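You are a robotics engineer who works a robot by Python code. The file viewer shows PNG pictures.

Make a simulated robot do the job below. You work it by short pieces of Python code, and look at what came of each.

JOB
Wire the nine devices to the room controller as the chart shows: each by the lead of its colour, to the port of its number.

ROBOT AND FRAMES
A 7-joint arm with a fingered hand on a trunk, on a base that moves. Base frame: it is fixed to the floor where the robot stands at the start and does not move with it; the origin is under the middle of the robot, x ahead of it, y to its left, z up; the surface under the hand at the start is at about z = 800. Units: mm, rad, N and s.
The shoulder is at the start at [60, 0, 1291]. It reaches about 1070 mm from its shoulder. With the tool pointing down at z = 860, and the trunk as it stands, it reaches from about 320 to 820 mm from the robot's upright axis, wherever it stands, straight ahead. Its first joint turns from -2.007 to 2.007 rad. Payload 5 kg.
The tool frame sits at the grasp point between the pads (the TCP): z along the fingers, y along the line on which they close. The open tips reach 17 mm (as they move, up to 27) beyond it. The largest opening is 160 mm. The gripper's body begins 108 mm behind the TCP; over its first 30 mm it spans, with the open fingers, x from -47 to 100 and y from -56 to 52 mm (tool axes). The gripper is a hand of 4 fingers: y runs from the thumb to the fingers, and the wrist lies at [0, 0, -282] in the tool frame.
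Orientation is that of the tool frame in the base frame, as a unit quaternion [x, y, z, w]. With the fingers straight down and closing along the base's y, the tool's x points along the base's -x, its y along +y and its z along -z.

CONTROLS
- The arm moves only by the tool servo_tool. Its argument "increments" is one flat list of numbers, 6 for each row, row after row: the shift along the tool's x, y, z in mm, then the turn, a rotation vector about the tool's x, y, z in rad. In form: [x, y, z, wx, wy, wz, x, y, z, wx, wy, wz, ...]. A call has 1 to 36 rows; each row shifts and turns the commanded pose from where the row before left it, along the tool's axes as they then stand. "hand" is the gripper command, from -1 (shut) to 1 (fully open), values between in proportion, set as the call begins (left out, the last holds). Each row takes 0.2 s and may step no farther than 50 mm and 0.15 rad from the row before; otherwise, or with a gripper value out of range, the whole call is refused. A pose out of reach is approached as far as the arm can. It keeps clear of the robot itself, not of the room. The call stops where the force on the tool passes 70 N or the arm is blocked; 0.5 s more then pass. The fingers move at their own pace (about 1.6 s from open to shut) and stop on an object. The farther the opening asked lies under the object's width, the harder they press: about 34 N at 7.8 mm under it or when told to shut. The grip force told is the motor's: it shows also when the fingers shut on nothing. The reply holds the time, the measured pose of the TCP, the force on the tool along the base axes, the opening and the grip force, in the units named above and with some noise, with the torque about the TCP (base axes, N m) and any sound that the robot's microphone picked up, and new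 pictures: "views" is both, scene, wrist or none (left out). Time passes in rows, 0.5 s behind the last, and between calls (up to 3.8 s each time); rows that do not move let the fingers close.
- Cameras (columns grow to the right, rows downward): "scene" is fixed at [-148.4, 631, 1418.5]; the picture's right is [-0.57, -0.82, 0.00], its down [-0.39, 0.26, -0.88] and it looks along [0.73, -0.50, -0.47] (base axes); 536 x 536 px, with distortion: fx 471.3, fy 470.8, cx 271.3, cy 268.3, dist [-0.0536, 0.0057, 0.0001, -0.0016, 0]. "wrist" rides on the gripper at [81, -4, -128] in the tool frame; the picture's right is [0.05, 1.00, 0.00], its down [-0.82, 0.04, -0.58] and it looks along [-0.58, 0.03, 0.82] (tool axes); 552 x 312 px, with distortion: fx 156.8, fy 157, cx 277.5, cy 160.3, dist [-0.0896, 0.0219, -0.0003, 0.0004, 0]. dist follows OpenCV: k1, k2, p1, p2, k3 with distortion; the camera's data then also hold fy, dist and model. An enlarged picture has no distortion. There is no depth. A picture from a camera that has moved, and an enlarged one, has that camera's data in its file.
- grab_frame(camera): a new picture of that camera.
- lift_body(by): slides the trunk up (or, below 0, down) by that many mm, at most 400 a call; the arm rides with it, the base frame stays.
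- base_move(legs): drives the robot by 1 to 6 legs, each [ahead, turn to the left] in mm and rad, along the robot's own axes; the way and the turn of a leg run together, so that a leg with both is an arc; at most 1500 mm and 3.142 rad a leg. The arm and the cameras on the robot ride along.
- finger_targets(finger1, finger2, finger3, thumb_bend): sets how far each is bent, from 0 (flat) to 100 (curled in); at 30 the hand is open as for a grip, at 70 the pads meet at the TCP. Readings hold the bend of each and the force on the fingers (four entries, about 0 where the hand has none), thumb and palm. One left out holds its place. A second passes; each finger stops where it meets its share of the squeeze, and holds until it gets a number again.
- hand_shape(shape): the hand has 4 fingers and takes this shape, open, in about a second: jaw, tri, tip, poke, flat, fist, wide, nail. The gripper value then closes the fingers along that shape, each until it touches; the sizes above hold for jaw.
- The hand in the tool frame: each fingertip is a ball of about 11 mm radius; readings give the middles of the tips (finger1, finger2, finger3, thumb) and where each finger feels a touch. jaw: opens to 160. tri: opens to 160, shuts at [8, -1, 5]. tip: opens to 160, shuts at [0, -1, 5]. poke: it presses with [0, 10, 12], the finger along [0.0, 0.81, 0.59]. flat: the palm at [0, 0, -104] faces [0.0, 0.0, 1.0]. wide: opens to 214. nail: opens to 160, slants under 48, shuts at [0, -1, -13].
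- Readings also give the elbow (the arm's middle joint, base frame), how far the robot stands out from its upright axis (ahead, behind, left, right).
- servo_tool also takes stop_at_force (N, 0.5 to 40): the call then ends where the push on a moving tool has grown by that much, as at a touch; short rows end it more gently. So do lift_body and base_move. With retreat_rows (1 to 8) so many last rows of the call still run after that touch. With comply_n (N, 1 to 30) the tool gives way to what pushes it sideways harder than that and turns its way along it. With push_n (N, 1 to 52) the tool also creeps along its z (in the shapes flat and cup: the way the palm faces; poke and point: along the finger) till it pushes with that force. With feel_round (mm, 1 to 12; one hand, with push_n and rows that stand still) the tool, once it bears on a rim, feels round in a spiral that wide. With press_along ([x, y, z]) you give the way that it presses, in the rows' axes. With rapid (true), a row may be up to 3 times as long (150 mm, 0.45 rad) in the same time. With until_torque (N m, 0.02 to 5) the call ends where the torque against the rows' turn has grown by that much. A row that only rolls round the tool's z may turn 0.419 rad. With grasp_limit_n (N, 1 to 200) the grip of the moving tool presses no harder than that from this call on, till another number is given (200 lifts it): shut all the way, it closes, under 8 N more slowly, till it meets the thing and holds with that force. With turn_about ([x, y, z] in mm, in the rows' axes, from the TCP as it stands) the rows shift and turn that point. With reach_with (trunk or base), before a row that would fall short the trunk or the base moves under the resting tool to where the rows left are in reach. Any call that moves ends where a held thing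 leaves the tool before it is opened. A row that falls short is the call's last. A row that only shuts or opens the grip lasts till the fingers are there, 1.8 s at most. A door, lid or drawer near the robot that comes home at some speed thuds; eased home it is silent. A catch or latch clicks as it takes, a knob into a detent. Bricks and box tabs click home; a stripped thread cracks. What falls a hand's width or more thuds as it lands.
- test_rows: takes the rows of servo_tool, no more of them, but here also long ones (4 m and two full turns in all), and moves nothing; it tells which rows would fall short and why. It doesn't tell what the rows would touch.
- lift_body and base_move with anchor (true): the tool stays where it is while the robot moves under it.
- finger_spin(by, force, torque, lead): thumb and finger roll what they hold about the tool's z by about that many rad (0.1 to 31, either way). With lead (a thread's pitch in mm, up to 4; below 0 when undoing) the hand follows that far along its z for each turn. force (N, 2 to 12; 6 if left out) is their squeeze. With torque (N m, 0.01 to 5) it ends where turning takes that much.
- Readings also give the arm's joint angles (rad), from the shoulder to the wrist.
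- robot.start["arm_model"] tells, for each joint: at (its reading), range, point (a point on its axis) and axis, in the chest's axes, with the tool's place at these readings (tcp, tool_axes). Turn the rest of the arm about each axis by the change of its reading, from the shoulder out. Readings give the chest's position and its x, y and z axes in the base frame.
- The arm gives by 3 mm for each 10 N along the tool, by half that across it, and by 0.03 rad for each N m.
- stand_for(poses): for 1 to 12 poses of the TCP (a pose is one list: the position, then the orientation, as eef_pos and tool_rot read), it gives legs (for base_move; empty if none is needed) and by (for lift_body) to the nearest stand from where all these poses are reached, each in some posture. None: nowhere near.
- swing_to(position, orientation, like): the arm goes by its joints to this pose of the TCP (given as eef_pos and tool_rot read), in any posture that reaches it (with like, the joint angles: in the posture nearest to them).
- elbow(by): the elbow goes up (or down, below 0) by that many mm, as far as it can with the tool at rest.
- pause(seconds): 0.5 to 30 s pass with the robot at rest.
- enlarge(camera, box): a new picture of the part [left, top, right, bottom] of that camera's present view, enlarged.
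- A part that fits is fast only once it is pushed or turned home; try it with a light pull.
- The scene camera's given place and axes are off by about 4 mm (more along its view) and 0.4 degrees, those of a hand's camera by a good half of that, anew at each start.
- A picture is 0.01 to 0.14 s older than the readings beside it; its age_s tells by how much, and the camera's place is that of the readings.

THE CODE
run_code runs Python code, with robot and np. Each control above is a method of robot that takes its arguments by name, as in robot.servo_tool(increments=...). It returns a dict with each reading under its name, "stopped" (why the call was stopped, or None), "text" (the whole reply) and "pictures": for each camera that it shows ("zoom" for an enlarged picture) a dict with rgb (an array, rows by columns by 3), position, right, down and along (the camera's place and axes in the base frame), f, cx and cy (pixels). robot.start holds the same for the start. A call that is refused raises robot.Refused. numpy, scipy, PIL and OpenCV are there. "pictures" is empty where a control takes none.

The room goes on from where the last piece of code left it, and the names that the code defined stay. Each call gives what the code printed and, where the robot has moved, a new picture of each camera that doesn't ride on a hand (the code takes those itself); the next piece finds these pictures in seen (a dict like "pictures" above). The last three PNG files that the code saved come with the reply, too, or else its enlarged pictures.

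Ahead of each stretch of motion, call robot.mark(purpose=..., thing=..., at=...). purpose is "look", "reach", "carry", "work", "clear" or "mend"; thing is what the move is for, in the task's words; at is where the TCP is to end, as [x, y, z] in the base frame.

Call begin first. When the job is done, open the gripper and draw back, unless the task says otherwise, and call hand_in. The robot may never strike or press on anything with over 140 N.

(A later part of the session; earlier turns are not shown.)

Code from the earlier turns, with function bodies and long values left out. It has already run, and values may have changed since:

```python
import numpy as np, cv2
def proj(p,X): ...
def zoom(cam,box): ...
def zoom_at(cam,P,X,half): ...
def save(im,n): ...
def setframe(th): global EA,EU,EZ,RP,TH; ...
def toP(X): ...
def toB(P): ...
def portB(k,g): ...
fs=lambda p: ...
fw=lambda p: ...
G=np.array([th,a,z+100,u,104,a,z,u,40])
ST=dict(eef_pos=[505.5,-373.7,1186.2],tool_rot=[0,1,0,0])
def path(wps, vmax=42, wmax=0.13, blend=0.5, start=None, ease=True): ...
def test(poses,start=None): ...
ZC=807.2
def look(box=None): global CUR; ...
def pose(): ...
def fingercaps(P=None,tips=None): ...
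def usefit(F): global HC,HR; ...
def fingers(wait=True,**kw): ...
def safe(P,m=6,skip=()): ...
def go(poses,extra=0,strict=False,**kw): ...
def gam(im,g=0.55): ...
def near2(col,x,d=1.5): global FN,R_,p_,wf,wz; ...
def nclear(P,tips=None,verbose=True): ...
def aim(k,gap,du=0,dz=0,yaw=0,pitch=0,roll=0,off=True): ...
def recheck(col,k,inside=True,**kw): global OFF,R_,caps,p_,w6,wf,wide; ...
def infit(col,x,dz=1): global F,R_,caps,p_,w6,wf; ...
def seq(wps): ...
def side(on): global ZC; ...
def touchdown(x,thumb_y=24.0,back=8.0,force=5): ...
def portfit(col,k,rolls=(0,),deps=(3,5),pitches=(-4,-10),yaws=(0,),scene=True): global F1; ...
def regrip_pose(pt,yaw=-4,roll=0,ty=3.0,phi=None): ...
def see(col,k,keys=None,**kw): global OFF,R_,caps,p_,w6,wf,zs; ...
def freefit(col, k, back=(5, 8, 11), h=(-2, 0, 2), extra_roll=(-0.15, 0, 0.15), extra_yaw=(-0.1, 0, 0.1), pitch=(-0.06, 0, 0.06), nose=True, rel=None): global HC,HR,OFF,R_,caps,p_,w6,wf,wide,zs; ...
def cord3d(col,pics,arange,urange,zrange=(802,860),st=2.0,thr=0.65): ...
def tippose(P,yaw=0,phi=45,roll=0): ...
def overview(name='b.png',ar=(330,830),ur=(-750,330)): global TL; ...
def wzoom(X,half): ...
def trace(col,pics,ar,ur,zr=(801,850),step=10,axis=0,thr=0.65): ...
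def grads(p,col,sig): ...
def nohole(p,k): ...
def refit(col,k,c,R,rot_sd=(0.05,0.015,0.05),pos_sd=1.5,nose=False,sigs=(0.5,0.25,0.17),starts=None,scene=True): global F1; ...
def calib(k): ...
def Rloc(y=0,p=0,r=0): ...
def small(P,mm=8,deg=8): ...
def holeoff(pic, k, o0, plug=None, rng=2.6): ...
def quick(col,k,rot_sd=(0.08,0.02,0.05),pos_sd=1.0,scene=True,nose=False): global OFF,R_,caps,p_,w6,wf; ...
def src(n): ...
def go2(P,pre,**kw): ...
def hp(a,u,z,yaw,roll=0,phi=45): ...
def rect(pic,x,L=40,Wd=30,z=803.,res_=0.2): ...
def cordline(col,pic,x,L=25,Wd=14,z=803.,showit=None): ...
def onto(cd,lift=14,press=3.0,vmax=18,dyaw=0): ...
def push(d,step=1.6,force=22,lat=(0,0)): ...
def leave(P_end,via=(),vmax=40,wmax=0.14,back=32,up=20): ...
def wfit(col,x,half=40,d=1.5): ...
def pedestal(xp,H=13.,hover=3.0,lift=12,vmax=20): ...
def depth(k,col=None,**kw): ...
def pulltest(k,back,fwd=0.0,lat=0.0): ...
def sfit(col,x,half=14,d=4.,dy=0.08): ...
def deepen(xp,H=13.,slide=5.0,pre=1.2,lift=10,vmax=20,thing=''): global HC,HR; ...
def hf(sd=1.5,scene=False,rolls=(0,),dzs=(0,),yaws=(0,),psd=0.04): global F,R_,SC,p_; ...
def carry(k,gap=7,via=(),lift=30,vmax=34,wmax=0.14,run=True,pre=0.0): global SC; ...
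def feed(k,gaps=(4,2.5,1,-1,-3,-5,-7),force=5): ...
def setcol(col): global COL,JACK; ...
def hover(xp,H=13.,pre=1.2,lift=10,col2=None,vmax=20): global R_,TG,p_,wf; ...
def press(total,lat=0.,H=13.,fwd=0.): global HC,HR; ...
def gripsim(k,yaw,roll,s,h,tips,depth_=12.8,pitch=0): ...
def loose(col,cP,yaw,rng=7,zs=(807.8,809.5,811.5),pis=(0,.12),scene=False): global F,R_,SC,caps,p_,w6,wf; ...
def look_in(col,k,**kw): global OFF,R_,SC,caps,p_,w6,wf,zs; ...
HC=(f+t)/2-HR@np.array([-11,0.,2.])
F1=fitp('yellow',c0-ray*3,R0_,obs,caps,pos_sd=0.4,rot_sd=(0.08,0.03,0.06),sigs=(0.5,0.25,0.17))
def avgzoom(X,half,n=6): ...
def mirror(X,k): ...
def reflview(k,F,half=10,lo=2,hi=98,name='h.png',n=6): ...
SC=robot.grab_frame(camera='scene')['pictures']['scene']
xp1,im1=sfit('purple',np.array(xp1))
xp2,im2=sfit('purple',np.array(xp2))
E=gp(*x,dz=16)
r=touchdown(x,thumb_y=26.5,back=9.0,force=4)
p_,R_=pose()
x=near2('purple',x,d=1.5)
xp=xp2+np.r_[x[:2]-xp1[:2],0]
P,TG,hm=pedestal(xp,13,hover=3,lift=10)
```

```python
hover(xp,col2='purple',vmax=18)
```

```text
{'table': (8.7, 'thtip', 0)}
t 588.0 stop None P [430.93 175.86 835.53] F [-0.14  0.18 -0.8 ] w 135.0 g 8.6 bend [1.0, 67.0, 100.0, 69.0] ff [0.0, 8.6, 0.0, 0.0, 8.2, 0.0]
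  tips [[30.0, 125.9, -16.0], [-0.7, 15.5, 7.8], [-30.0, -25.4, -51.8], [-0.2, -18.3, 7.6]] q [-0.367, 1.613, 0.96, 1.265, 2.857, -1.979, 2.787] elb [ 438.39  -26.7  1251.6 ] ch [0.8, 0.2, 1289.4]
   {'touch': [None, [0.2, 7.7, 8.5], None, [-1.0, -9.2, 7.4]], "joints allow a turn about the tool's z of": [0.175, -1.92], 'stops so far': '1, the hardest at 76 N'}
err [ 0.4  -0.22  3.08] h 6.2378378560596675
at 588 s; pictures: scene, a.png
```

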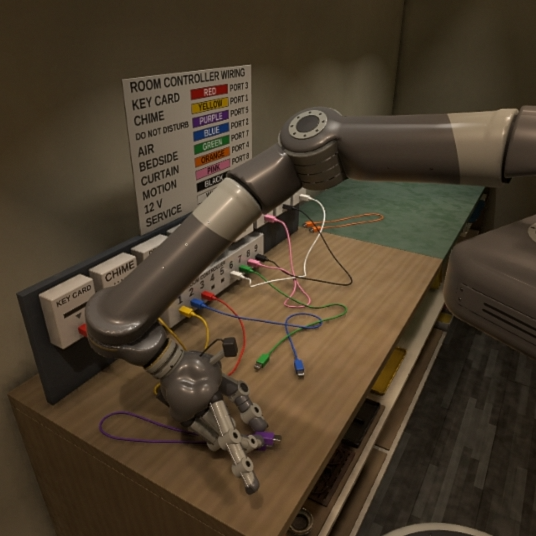

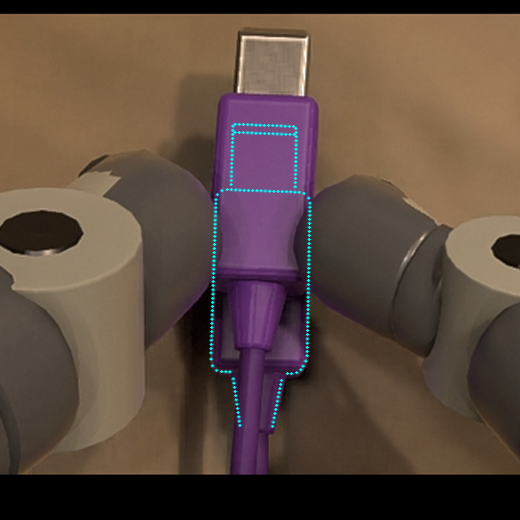

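```python
press(3.08+5.5,lat=0.0,fwd=1.5); hf()
```

```text
t 589.2 stop None P [427.74 176.86 829.65] F [-1.47  1.58 12.9 ] w 135.2 g 10.3 bend [1.0, 68.0, 100.0, 69.0] ff [0.0, 11.6, 0.0, 0.0, 10.2, 0.0]
  tips [[30.0, 125.9, -16.0], [0.5, 13.9, 6.9], [-30.0, -25.4, -51.8], [0.7, -20.3, 7.2]] q [-0.365, 1.632, 0.97, 1.255, 2.843, -1.988, 2.793] elb [ 438.36  -23.26 1242.3 ] ch [-1.4, -0.1, 1289.2]
   {'touch': [None, [0.0, 5.4, 6.4], None, [-0.4, -9.6, 6.4]], "joints allow a turn about the tool's z of": [0.175, -1.745], 'stops so far': '1, the hardest at 76 N'}
pads [-10.09 -14.21   4.19] [-9.36 19.98  3.95]
plug [414.25 168.47 819.67] ypr [-156.49    1.04   -0.29] off [0. 0. 0.] [148] [0.75]
tips in plug frame: finger [-10.06 -16.05   5.26] thumb [-11.01  18.14   5.16]
rel to hand [-2.18  1.05  0.01]
at 589 s; pictures: scene, a.png
```

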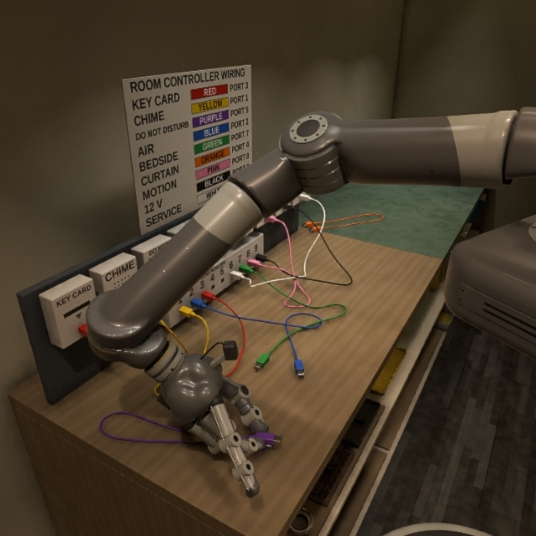

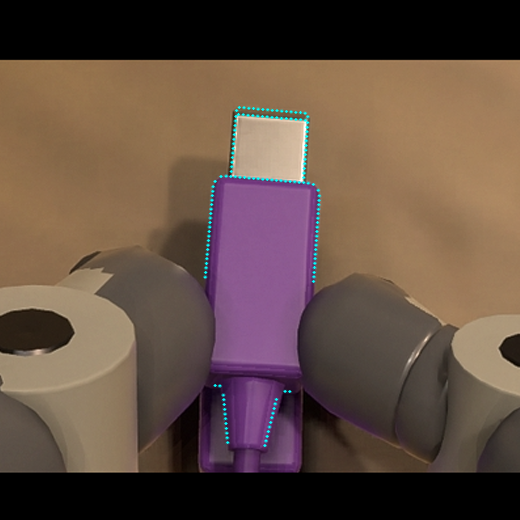

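```python
fingers(finger2=68,thumb_bend=68.3,wait=False)
p_,R_=pose(); c=p_+R_@HC; c[2]=ZC+12.6; HC=(c-p_)@R_; hf()
```

```text
t 590.5 stop None P [428.82 175.17 826.01] F [0.53 0.42 1.9 ] w 133.0 g 3.8 bend [1.0, 66.0, 100.0, 68.0] ff [0.1, 3.9, 0.0, 0.0, 4.0, 0.0]
  tips [[30.0, 125.9, -16.0], [-0.2, 17.7, 8.3], [-30.0, -25.4, -51.8], [0.0, -17.9, 5.1]] q [-0.363, 1.635, 0.969, 1.257, 2.834, -1.981, 2.789] elb [ 436.73  -24.59 1240.3 ] ch [-0.5, -0.0, 1289.4]
   {'mean force': [-0.3, 0.06, 2.85], 'touch': [None, [-0.1, 9.3, 6.0], None, [0.0, -7.3, 5.9]], 'stops so far': '1, the hardest at 76 N'}
plug [414.06 169.91 818.96] ypr [-143.86    3.85   11.71] off [0. 0. 0.] [150] [0.69]
tips in plug frame: finger [-12.65 -13.66   3.04] thumb [-8.47 21.53 -1.58]
rel to hand [10.4   3.61 11.79]
at 591 s; pictures: scene, a.png
```

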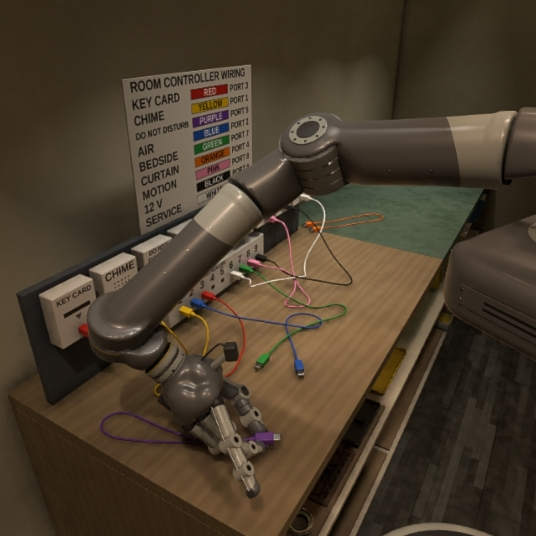

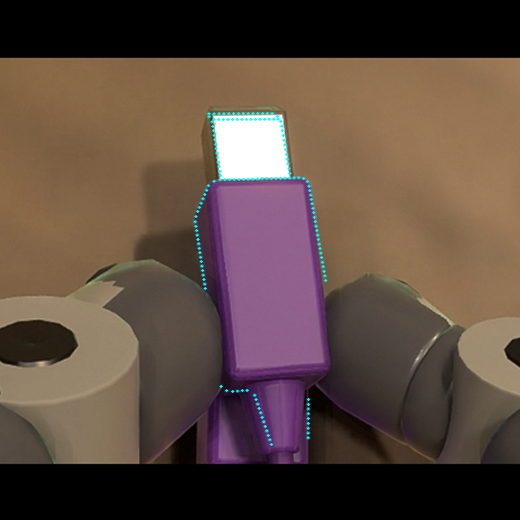

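```python
fingers(finger2=71,thumb_bend=70,wait=False); hf(scene=True,rolls=(0,.1),yaws=(0,.1))
```

```text
t 591.6 stop None P [428.6  175.1  825.71] F [ 0.06 -0.58  1.5 ] w 125.5 g 14.5 bend [1.0, 63.0, 100.0, 70.0] ff [0.0, 14.7, 0.0, 0.0, 15.1, 0.1]
  tips [[30.0, 125.9, -16.0], [0.2, 23.2, 8.5], [-30.0, -25.4, -51.8], [-0.3, -10.2, 4.0]] q [-0.363, 1.635, 0.969, 1.255, 2.834, -1.983, 2.789] elb [ 436.73  -24.59 1240.3 ] ch [-0.5, -0.1, 1289.4]
   {'mean force': [0.34, 0.12, 1.32], 'touch': [None, [0.4, 15.0, 7.2], None, [0.2, -1.1, 7.2]], 'stops so far': '1, the hardest at 76 N'}
plug [416.28 171.79 822.42] ypr [-142.75    0.9    11.07] off [ 2.37 -2.02  0.22] [154, 162] [0.75, 0.74]
tips in plug frame: finger [-11.05 -16.28   0.63] thumb [-7.89 17.08 -3.01]
rel to hand [11.5   0.68 11.13]
at 592 s; pictures: scene, a.png
```

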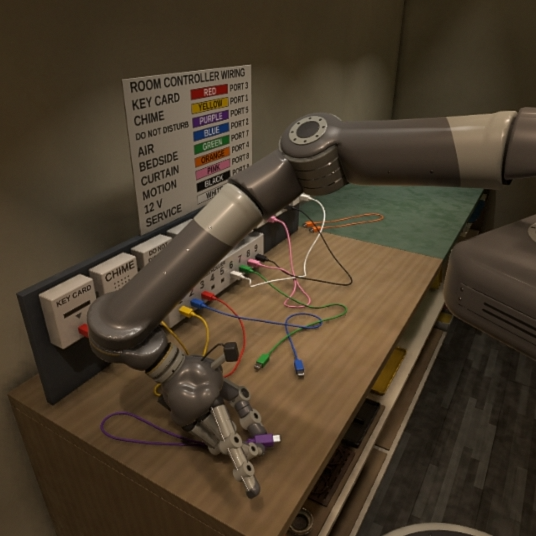

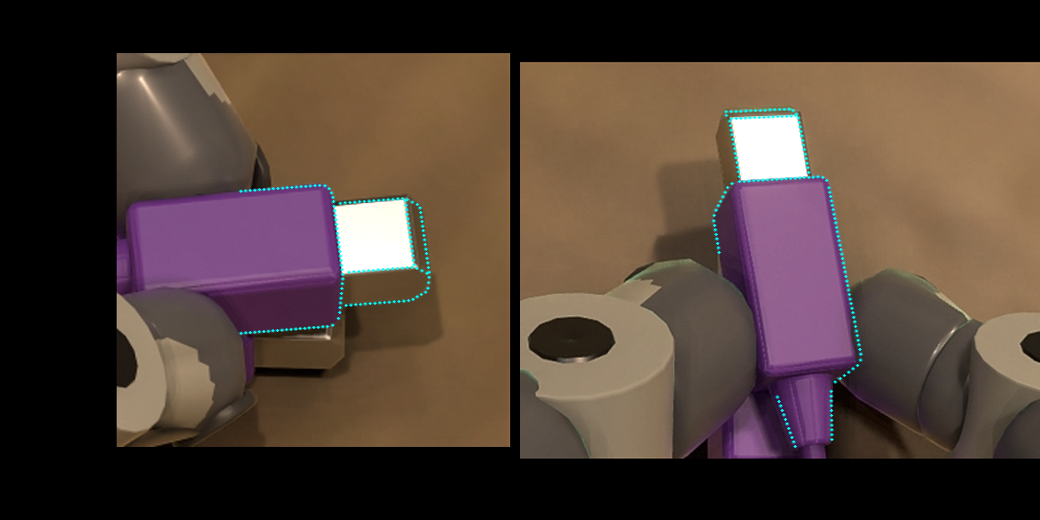

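```python
print(nclear(aim('p5',-13)))
p0,R0=pose(); robot.mark(purpose='carry',thing='purple plug to port 5',at=[float(v) for v in aim('p5',7)[0]])
go([(p0+EZ*5,R0),(p0+EZ*14,R0)]); hf(scene=True,rolls=(0,.1),yaws=(0,.1)); print(nclear(aim('p5',-13)))
```

```text
{'p3': (10.4, 'tmidB'), 'p6': (0.0, 'flink')}
t 592.6 stop None P [429.09 175.38 840.4 ] F [-0.79 -0.51  0.2 ] w 125.2 g 15.1 bend [1.0, 63.0, 100.0, 70.0] ff [0.0, 14.6, 0.0, 0.1, 14.6, 0.0]
  tips [[30.0, 125.9, -16.0], [0.2, 23.2, 8.5], [-30.0, -25.4, -51.8], [0.2, -10.0, 3.6]] q [-0.356, 1.606, 0.969, 1.285, 2.854, -1.981, 2.798] elb [ 440.    -28.45 1251.4 ] ch [-0.4, -0.0, 1289.4]
   {'touch': [None, [-0.1, 15.7, 7.3], None, [-0.3, -0.7, 5.7]], "joints allow a turn about the tool's z of": [0.175, -1.92], 'stops so far': '1, the hardest at 76 N'}
plug [414.62 173.59 837.95] ypr [-142.52    0.24   11.32] off [-0.48 -0.71 -0.42] [167, 148] [0.75, 0.79]
tips in plug frame: finger [-10.5  -16.75  -0.54] thumb [-7.1  16.48 -3.75]
rel to hand [11.8  -0.04 11.48]
{'p3': (9.1, 'tmidB'), 'p6': (-0.7, 'flink')}
at 593 s; pictures: scene, a.png
```

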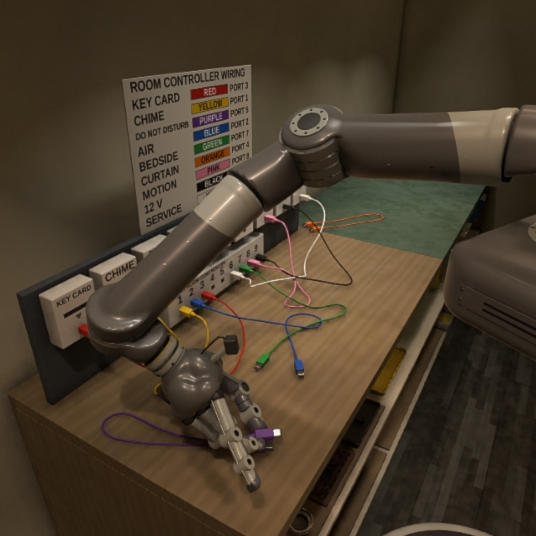

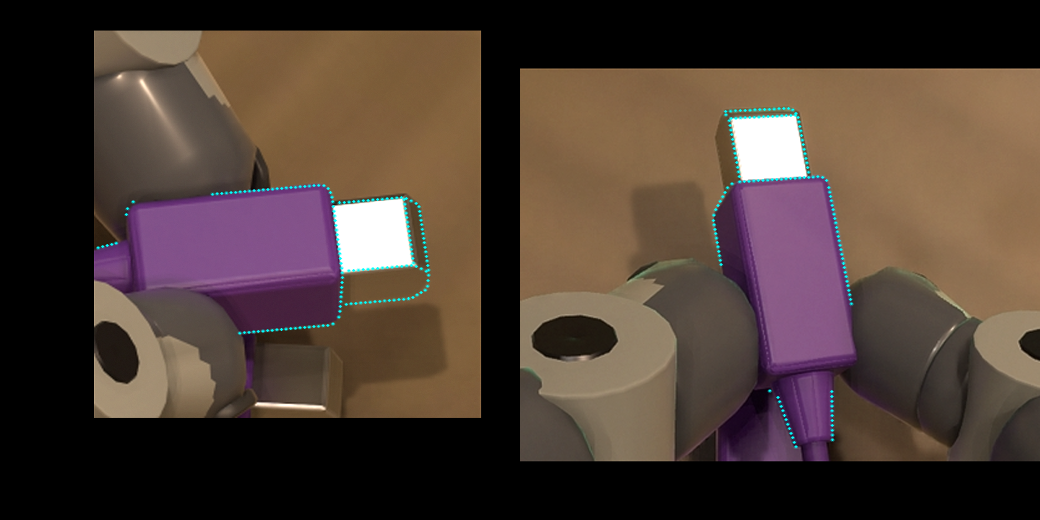

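```python
fingers(finger2=75,thumb_bend=72.5,wait=False); hf(scene=True,rolls=(0,.1),yaws=(0,.1)); print(nclear(aim('p5',-13)))
```

```text
t 593.5 stop None P [428.73 174.61 840.34] F [0.  0.  0.3] w 124.9 g 13.2 bend [1.0, 63.0, 100.0, 71.0] ff [0.0, 13.2, 0.0, 0.0, 13.3, 0.0]
  tips [[30.0, 125.9, -16.0], [0.2, 23.2, 8.5], [-30.0, -25.4, -51.8], [0.0, -9.1, 2.9]] q [-0.358, 1.604, 0.967, 1.285, 2.857, -1.983, 2.798] elb [ 442.34  -27.01 1254.3 ] ch [-0.5, -0.0, 1289.4]
   {'mean force': [0.26, 0.09, -0.19], 'touch': [None, [-0.3, 16.2, 7.0], None, [0.6, 0.1, 6.1]], 'stops so far': '1, the hardest at 76 N'}
plug [414.79 174.47 838.98] ypr [-141.37   -0.66   12.75] off [-0.29 -0.01 -0.34] [174, 148] [0.74, 0.78]
tips in plug frame: finger [-10.08 -16.24  -1.13] thumb [-6.71 16.18 -4.68]
rel to hand [13.09 -0.86 12.88]
{'p3': (5.6, 'tmidB'), 'p6': (-0.1, 'flink')}
at 594 s; pictures: scene, a.png
```

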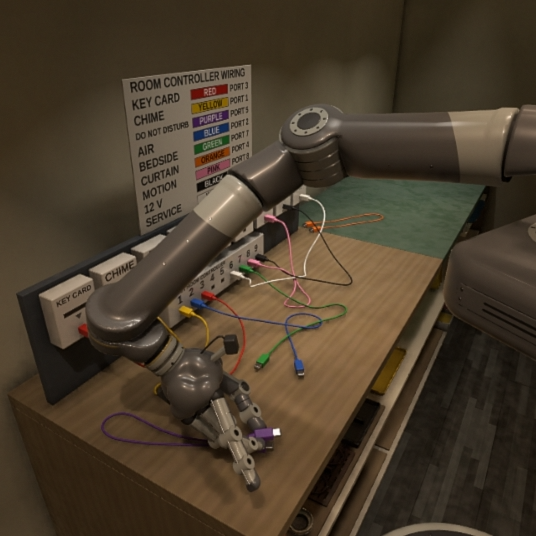

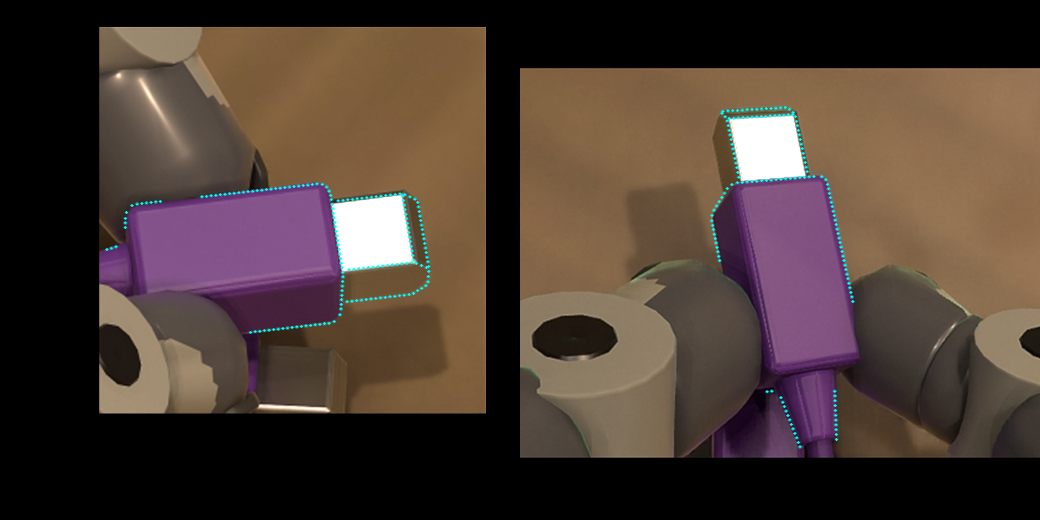

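```python
via=[(450,70,895,0.33),(530,-120,900,0.7)]
P=carry('p5',gap=9,via=via,lift=22,vmax=32,run=False)
for q in P[-6:]: print(toP(q[0]),nclear(q))
carry('p5',gap=9,via=via,lift=22,vmax=32); recheck('purple','p5',inside=False,scene=False)
```

```text
{'table': (24.9, 'thtip', 19), 'ctrl': (30.3, 'thtip', 20)}
21 every row is in reach
fingertips at the last pose, as now bent (base frame): [[763.0, 21.0, 904.0], [742.0, 109.0, 844.0], [668.0, 147.0, 852.0], [731.0, 141.0, 840.0]]
{'p3': (5.6, 'tmidB'), 'p6': (-0.1, 'flink')}
[ 601.63 -162.65  871.17] {}
[ 626.96 -177.74  860.97] {}
[ 653.68 -188.98  852.09] {}
[ 683.65 -191.24  846.29] {}
[ 705.29 -191.24  843.85] {'p6': (13.7, 'ftipB')}
[ 714.64 -191.24  843.84] {'p6': (8.9, 'ftipB')}
{'table': (24.9, 'thtip', 19), 'ctrl': (30.3, 'thtip', 20)}
21 every row is in reach
fingertips at the last pose, as now bent (base frame): [[763.0, 21.0, 904.0], [742.0, 109.0, 844.0], [668.0, 147.0, 852.0], [731.0, 141.0, 840.0]]
{'p3': (5.6, 'tmidB'), 'p6': (-0.1, 'flink')}
t 598.3 stop None P [ 713.17 -192.48  845.63] F [-3.85  2.15 -0.6 ] w 122.8 g 14.4 bend [1.0, 62.0, 100.0, 71.0] ff [0.1, 14.3, 0.1, 0.0, 14.4, 0.0]
  tips [[30.0, 125.9, -16.0], [0.2, 24.8, 9.5], [-30.0, -25.4, -51.8], [0.4, -7.7, 1.7]] q [0.476, 1.501, 0.874, 1.827, 0.709, -1.171, 0.478] elb [ 310.59 -314.8  1287.7 ] ch [-0.6, 0.7, 1284.4]
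   {'touch': [None, [-0.1, 17.9, 7.1], None, [-0.3, 2.5, 4.8]], "joints allow a turn about the tool's z of": [1.047, -6.283], 'stops so far': '1, the hardest at 76 N'}
holes [('p4', np.float64(1.01)), ('p5', np.float64(1.0))] off [ 1.54  0.16 -0.87] res [ 0.02 -0.01 -0.02  0.01]
predicted [-9.72 -3.18 -0.01] [-0.08 -0.15 -0.15]
ypr [-1.48  0.99 -2.2 ] [161] [0.71] tip [-9.87 -5.27 -0.31]
tips in plug frame: finger [ -9.19 -16.81  -2.48] thumb [-7.76 16.58 -3.1 ]
at 598 s; pictures: scene, a.png
```

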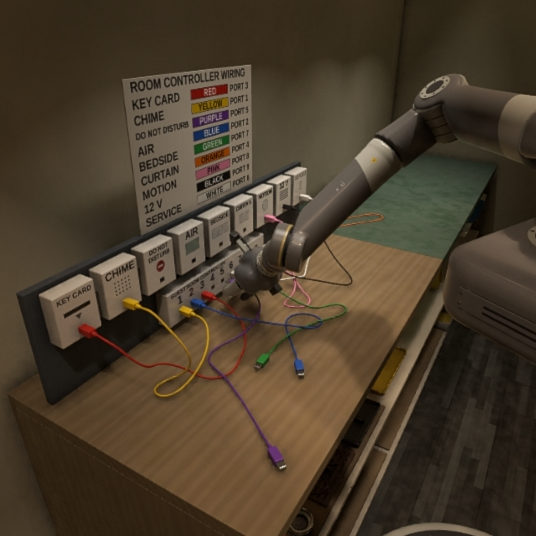

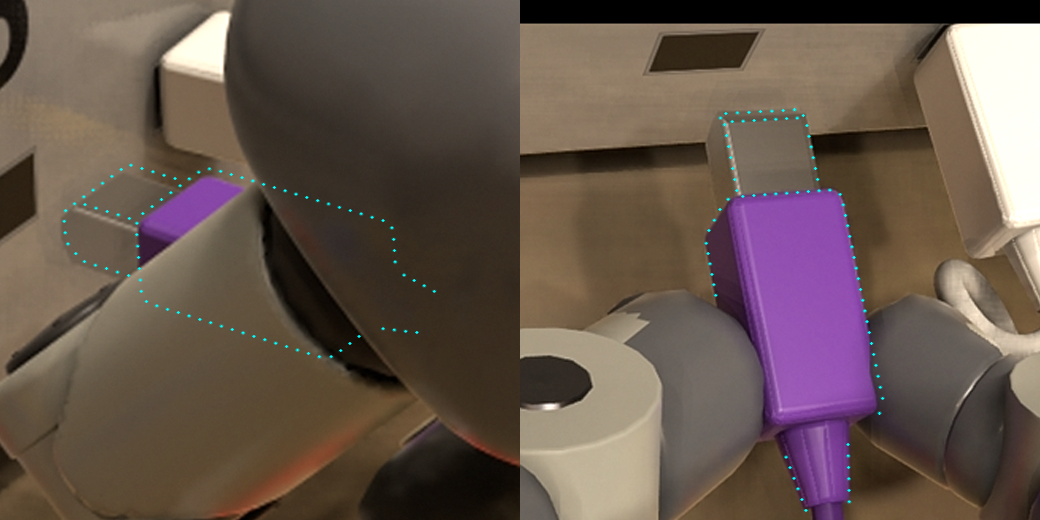

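```python
wf=look(); u_,v_=proj(wf,portB('p6',G)-EA*45); z2=zoom('wrist',[u_-70,v_-50,u_+110,v_+52])['rgb']; save(cv2.resize(z2,None,fx=1.8,fy=1.8),'b.png')
save(cv2.resize(wf['rgb'],None,fx=1.8,fy=1.8),'a.png')
save(gam(zoom_at('scene',SC,portB('p6',G)-EA*45,45)['rgb'],0.7),'h.png')
```

```text
at 598 s; pictures: b.png, a.png, h.png
```

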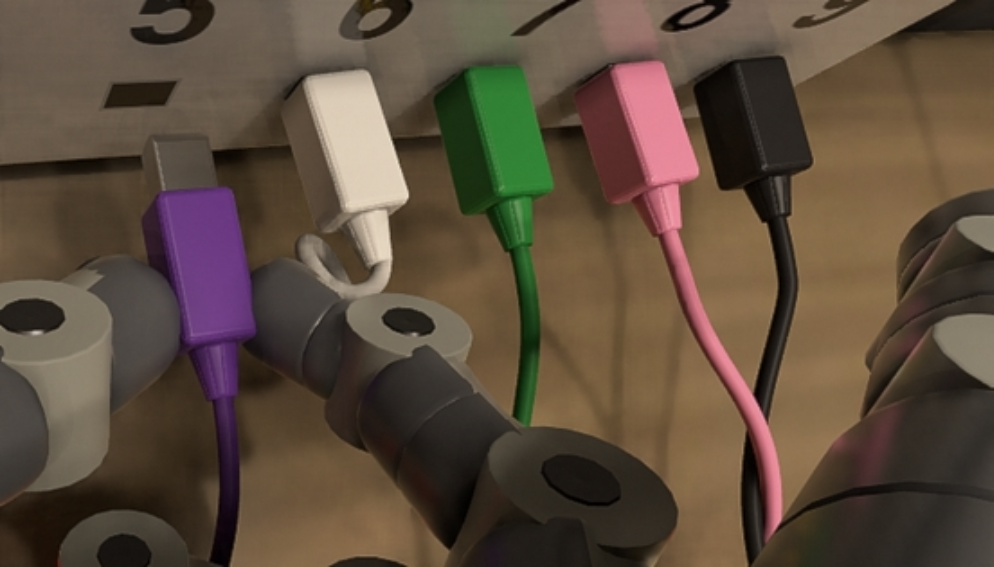

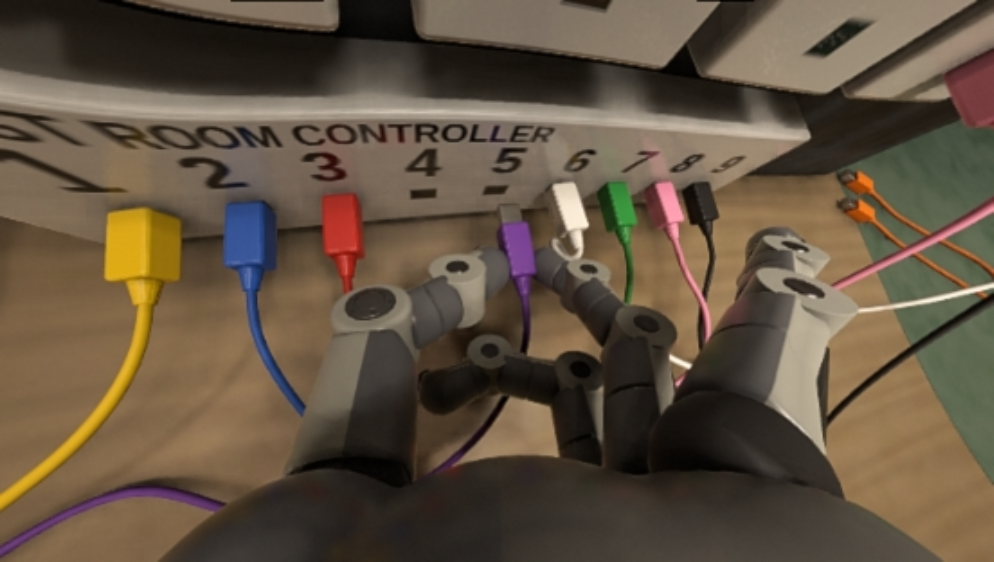

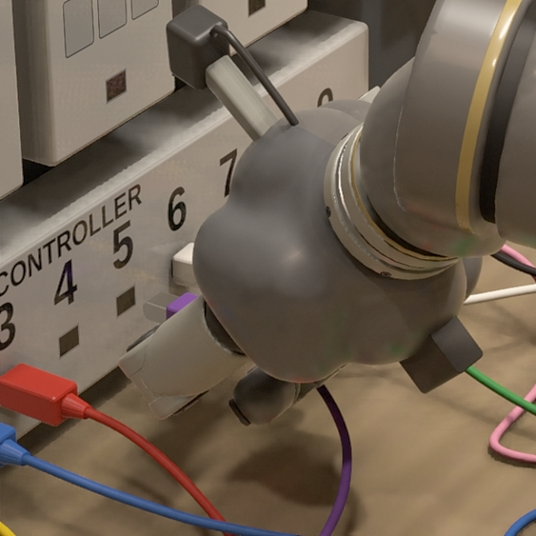

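```python
usefit(F1); p0,R0=pose(); robot.mark(purpose='mend',thing='white cord caught by the finger',at=[float(v) for v in p0-EA*40+EZ*14+EU*5])
r=go([(p0-EA*8+EZ*1+EU*1,R0),(p0-EA*22+EZ*5+EU*3,R0),(p0-EA*34+EZ*11+EU*5,R0),(p0-EA*40+EZ*14+EU*5,R0)])
wf=look(); u_,v_=proj(wf,portB('p6',G)-EA*45); z2=zoom('wrist',[u_-70,v_-40,u_+110,v_+62])['rgb']; save(cv2.resize(z2,None,fx=1.8,fy=1.8),'b.png')
SC=robot.grab_frame(camera='scene')['pictures']['scene']; save(gam(zoom_at('scene',SC,portB('p6',G)-EA*45,45)['rgb'],0.7),'h.png')
```

```text
t 599.5 stop None P [ 675.43 -188.16  859.34] F [ 0.95 -0.56  0.5 ] w 122.8 g 13.9 bend [1.0, 62.0, 100.0, 71.0] ff [0.0, 13.6, 0.0, 0.0, 13.7, 0.0]
  tips [[30.0, 125.9, -16.0], [0.2, 24.8, 9.5], [-30.0, -25.4, -51.8], [0.4, -7.7, 1.7]] q [0.534, 1.463, 0.867, 1.967, 0.7, -1.246, 0.545] elb [ 295.48 -330.46 1298.5 ] ch [-0.2, 0.7, 1284.4]
   {'touch': [None, [-0.5, 17.7, 6.6], None, [-0.3, 1.4, 4.6]], "joints allow a turn about the tool's z of": [1.047, -6.283], 'stops so far': '1, the hardest at 76 N'}
at 600 s; pictures: scene, b.png, h.png
```

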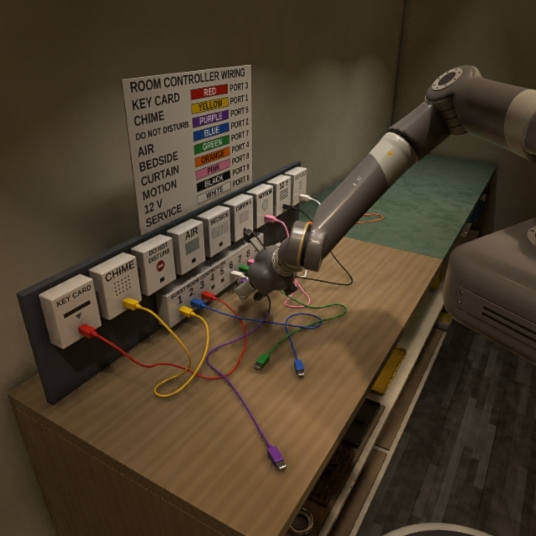

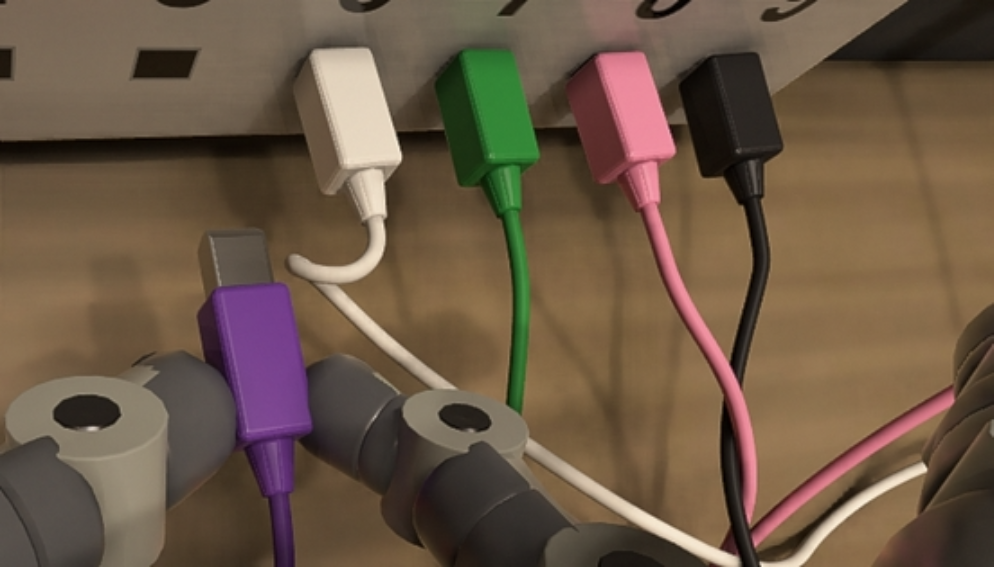

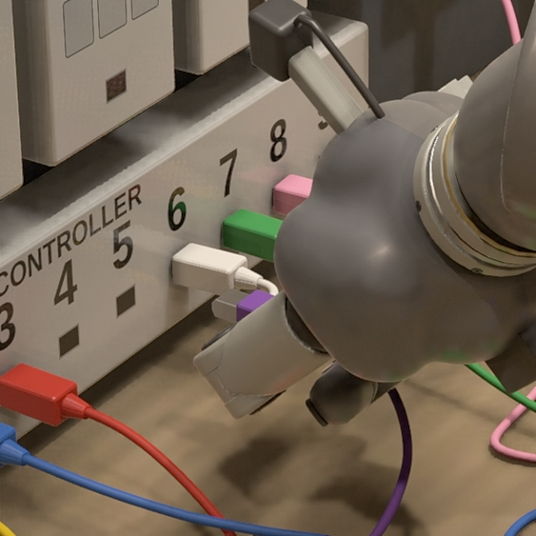

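```python
zp=zoom('wrist',[u_-70,v_-40,u_+110,v_+62]); zp=fw(zp)
def ray_(p,uv):
    d=p['along']+p['right']*(uv[0]-p['cx'])/p['f']+p['down']*(uv[1]-p['cy'])/p['f']; return np.array(p['position']),d/np.linalg.norm(d)
o1,d1=ray_(zp,(292/1.8,265/1.8)); o2=np.array(fs(SC)['position']); d2=toB([725,-271,803])-o2; d2/=np.linalg.norm(d2)
s_=np.linalg.lstsq(np.c_[d1,-d2],o2-o1,rcond=None)[0]; CURL=(o1+d1*s_[0]); print(toP(CURL),toP(o2+d2*s_[1]))
hf(scene=False)
def curlgap(Pq):
    caps=fingercaps(Pq); return min(np.linalg.norm(np.linspace(a,b,20)-CURL,axis=1).min()-r-2 for a,b,r in caps)
for g,dz in((30,20),(20,22),(12,20),(7,15),(5,8),(4,3),(3,0),(-13,0)):
    A=aim('p5',g,dz=dz); print(g,dz,round(curlgap(A),1),nclear(A))
print(toP(pose()[0]),toP(aim('p5',0)[0]))
```

```text
[ 719.05 -224.62  831.29] [ 701.05 -234.15  828.11]
plug [ 685.99 -197.87  860.73] ypr [-2.49  2.65 -1.8 ] off [0. 0. 0.] [160] [0.69]
tips in plug frame: finger [ -8.75 -17.14  -3.05] thumb [-7.88 16.27 -3.77]
rel to hand [11.34  2.55 11.05]
30 20 27.6 {}
20 22 24.4 {}
12 20 20.3 {}
7 15 15.0 {'p6': (12.0, 'ftip')}
5 8 8.6 {'p6': (9.2, 'ftipB')}
4 3 4.2 {'p6': (7.9, 'flinkB')}
3 0 1.9 {'p6': (6.9, 'flinkB')}
-13 0 6.6 {'p3': (8.6, 'tmidB'), 'p6': (-0.1, 'flink')}
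[ 675.43 -188.16  859.34] [ 722.72 -188.52  844.91]
at 600 s; pictures: a.png
```

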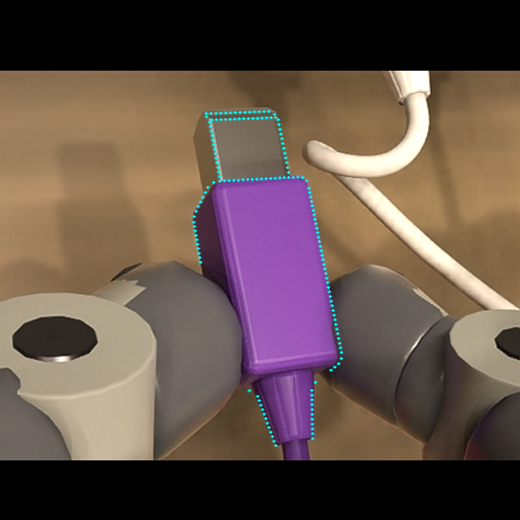

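```python
robot.mark(purpose='carry',thing='purple plug to port 5',at=[float(v) for v in aim('p5',4)[0]])
P=path([aim('p5',24,dz=21),aim('p5',8,dz=18),aim('p5',4.5,dz=7),aim('p5',4,dz=0.5)],vmax=11,wmax=0.1); safe(P,m=3)
r=go(P); SC=robot.grab_frame(camera='scene')['pictures']['scene']; recheck('purple','p5',inside=False,scene=True,nose=True,pos_sd=2.5)
```

```text
{'table': (28.2, 'thtip', 6), 'ctrl': (27.3, 'thtip', 6)}
t 601.3 stop None P [ 718.71 -190.19  843.9 ] F [0.13 0.27 0.1 ] w 122.8 g 13.8 bend [1.0, 62.0, 100.0, 71.0] ff [0.1, 13.5, 0.0, 0.0, 13.7, 0.0]
  tips [[30.0, 125.9, -16.0], [0.2, 24.8, 9.5], [-30.0, -25.4, -51.8], [0.4, -7.7, 1.7]] q [0.497, 1.506, 0.855, 1.829, 0.59, -1.096, 0.51] elb [ 307.44 -321.72 1283.7 ] ch [-0.2, 0.9, 1284.4]
   {'touch': [None, [0.0, 17.7, 6.8], None, [-0.1, 1.9, 4.6]], "joints allow a turn about the tool's z of": [1.047, -5.934], 'stops so far': '1, the hardest at 76 N'}
holes [('p4', np.float64(0.99)), ('p5', np.float64(1.02))] off [ 1.25  1.47 -1.01] res [ 0.01 -0.06 -0.02  0.05]
predicted [-4.26 -0.22 -1.38] [ 0.21  0.35 -0.01]
ypr [ 0.9  -0.41 -0.82] [145, 164] [0.69, 0.43] tip [-3.35 -0.77 -3.08]
tips in plug frame: finger [ -9.88 -16.11  -1.09] thumb [-8.62 17.29 -1.35]
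at 601 s; pictures: scene, a.png
```

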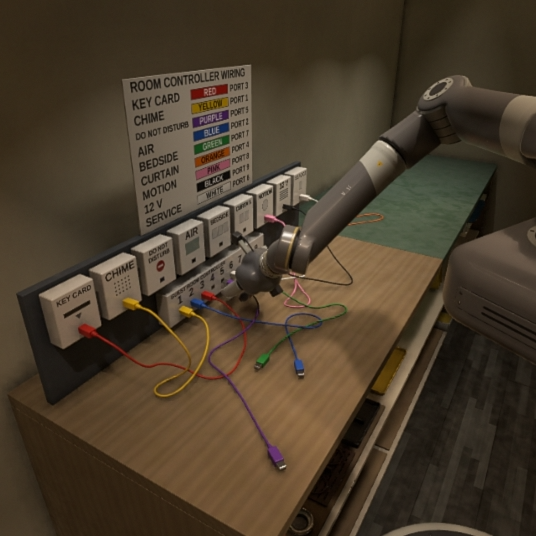

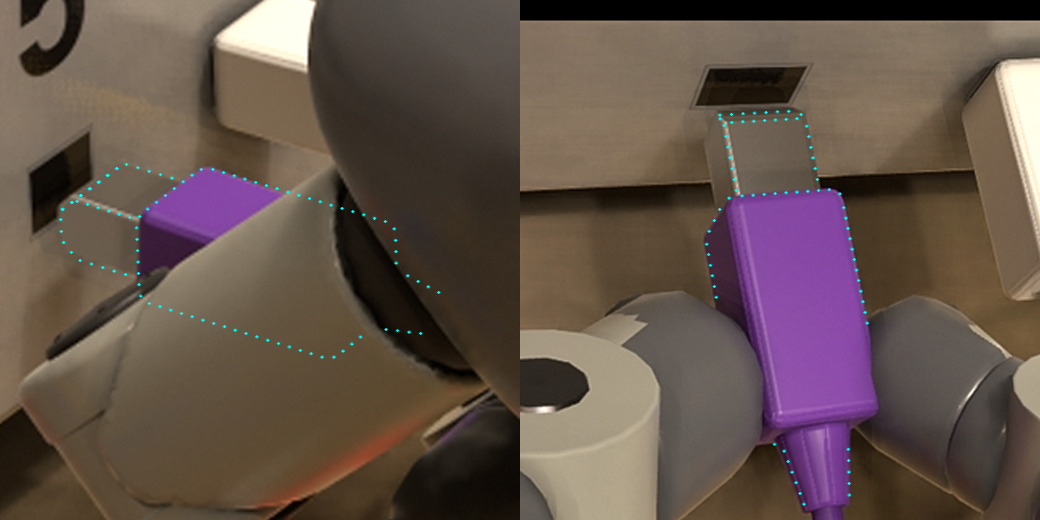

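```python
usefit(F1); print(nclear(aim('p5',-13)))
robot.mark(purpose='work',thing='purple plug into port 5',at=[float(v) for v in aim('p5',-12.8)[0]])
go(small([aim('p5',2.8,dz=-0.8),aim('p5',2,dz=0.5)])); SC=robot.grab_frame(camera='scene')['pictures']['scene']; e=quick('purple','p5',scene=True,nose=True); print(e)
```

```text
{'p3': (11.3, 'tmidB'), 'p6': (0.4, 'flink')}
t 602.0 stop None P [ 720.08 -186.92  847.47] F [ 0.03  0.54 -0.6 ] w 122.8 g 13.5 bend [1.0, 62.0, 100.0, 71.0] ff [0.1, 13.7, 0.0, 0.1, 13.7, 0.1]
  tips [[30.0, 125.9, -16.0], [0.2, 24.8, 9.5], [-30.0, -25.4, -51.8], [0.4, -7.7, 1.7]] q [0.492, 1.496, 0.866, 1.831, 0.623, -1.094, 0.508] elb [ 304.33 -322.69 1286.6 ] ch [-0.1, 0.8, 1284.4]
   {'touch': [None, [0.5, 17.7, 7.0], None, [0.2, 1.6, 5.0]], "joints allow a turn about the tool's z of": [1.047, -6.109], 'stops so far': '1, the hardest at 76 N'}
hole edges 26.0 off [ 1.56 -0.23 -0.25]
ypr [ 0.82 -1.83  1.93] [145, 130] [0.67, 0.68] tip [-2.09  0.75  2.07]
tips in plug frame: finger [ -9.91 -16.17  -0.54] thumb [-8.17 17.18 -2.05]
[-2.09  0.75  2.07]
at 602 s; pictures: scene, a.png, h.png
```

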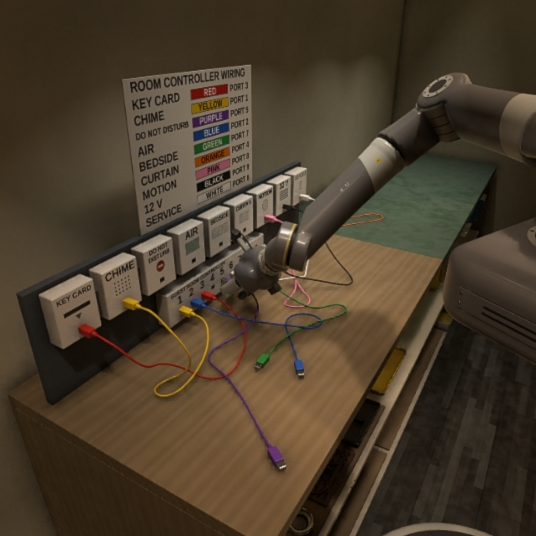

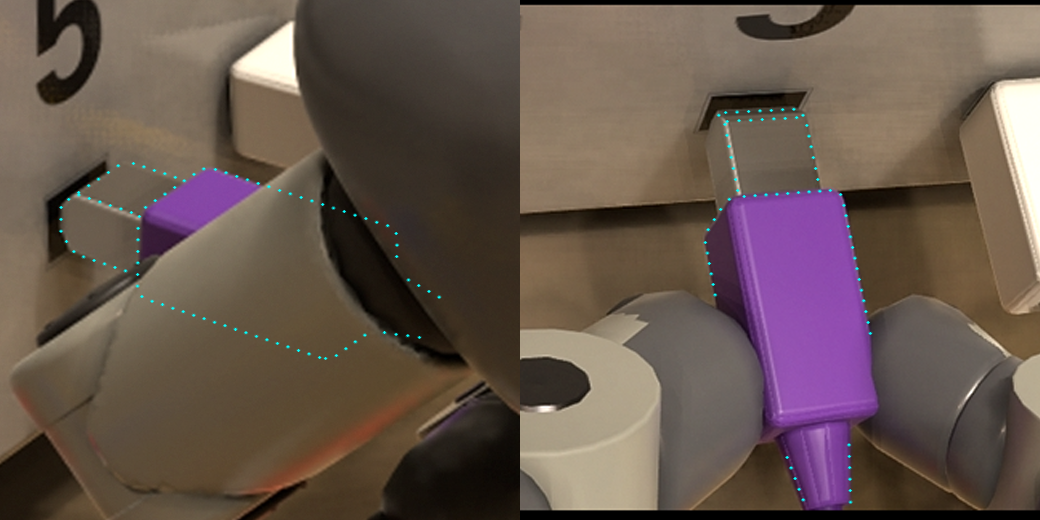

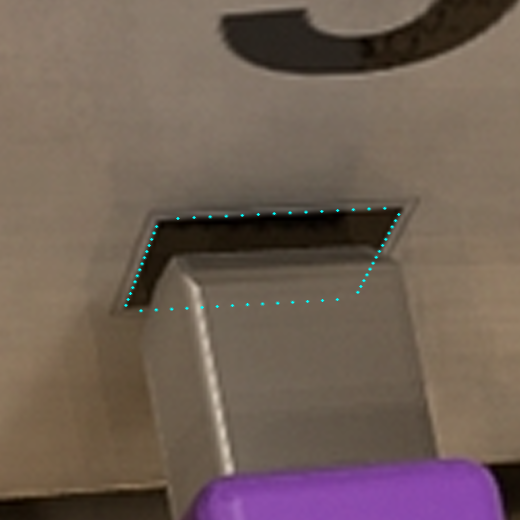

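```python
p0,R0=pose(); go([(p0-EZ*1.5-EU*0.5+EA*0.8,R0)]); SC=robot.grab_frame(camera='scene')['pictures']['scene']; e=quick('purple','p5',scene=True,nose=True); print(e)
```

```text
t 602.6 stop None P [ 721.85 -188.68  847.57] F [-0.1   0.27 -0.8 ] w 122.8 g 13.5 bend [1.0, 62.0, 100.0, 71.0] ff [0.0, 13.6, 0.1, 0.0, 13.7, 0.0]
  tips [[30.0, 125.9, -16.0], [0.2, 24.8, 9.5], [-30.0, -25.4, -51.8], [0.4, -7.7, 1.7]] q [0.492, 1.496, 0.864, 1.827, 0.623, -1.091, 0.506] elb [ 304.33 -322.69 1286.6 ] ch [-0.2, 0.8, 1284.4]
   {'touch': [None, [0.2, 18.3, 6.2], None, [0.2, 2.6, 5.4]], "joints allow a turn about the tool's z of": [1.047, -6.109], 'stops so far': '1, the hardest at 76 N'}
hole edges 24.7 off [ 0.74  0.57 -0.96]
ypr [ 1.21 -2.38  2.05] [145, 153] [0.63, 0.7] tip [-1.14 -0.04  1.73]
tips in plug frame: finger [-10.02 -16.08  -0.47] thumb [-8.09 17.26 -1.99]
[-1.14 -0.04  1.73]
at 603 s; pictures: scene, a.png, h.png
```

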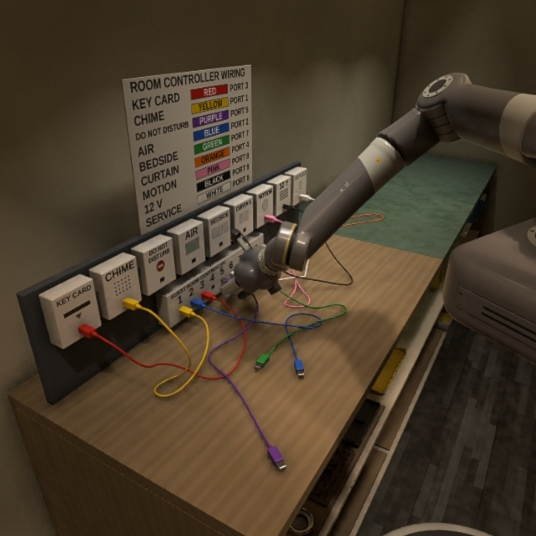

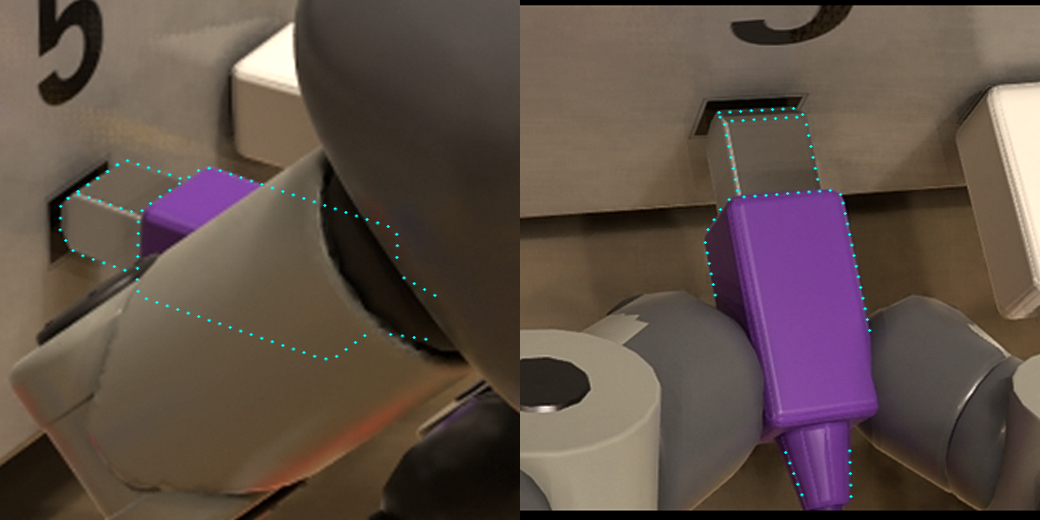

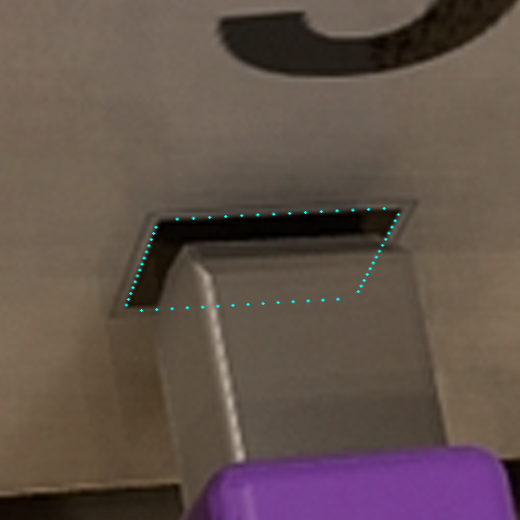

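```python
usefit(F1)
r=push(9,step=1.25,force=4,lat=(1.0,-0.2)); SC=robot.grab_frame(camera='scene')['pictures']['scene']; d=depth('p5',deps=(0,2.5,5,8),keys=['p4']); print(d)
```

```text
t 604.4 stop stopped in row 6: the force on the tool changed by as much as was asked; the commanded pose now lies on the row's line, as far along as the tool got P [ 724.65 -187.22  847.39] F [-0.38 -1.04 -0.8 ] w 122.5 g 13.8 bend [1.0, 62.0, 100.0, 71.0] ff [0.0, 13.7, 0.0, 0.0, 13.4, 0.0]
  tips [[30.0, 125.9, -16.0], [0.2, 24.8, 9.5], [-30.0, -25.4, -51.8], [0.4, -7.0, 1.7]] q [0.482, 1.496, 0.866, 1.813, 0.63, -1.086, 0.503] elb [ 309.71 -317.6  1285.8 ] ch [-0.2, 0.7, 1284.4]
   {'touch': [None, [0.4, 17.6, 6.6], None, [-0.2, 2.1, 4.7]], "joints allow a turn about the tool's z of": [1.047, -6.109], 'stops so far': '1, the hardest at 76 N', 'stopped in row 6': "the force on the tool changed by as much as was asked; the commanded pose now lies on the row's line, as far along as the tool got"}
holes [('p4', np.float64(0.98))] off [ 1.11 -0.02  0.53] res [-0. -0.]
ypr [0.41 0.65 0.65] tip [ 2.04 -0.02  1.08] [0.87] [105]
tips in plug frame: finger [ -9.73 -15.73  -0.87] thumb [-8.39 16.98 -1.42]
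[ 2.04 -0.02  1.08]
at 604 s; pictures: scene, a.png
```

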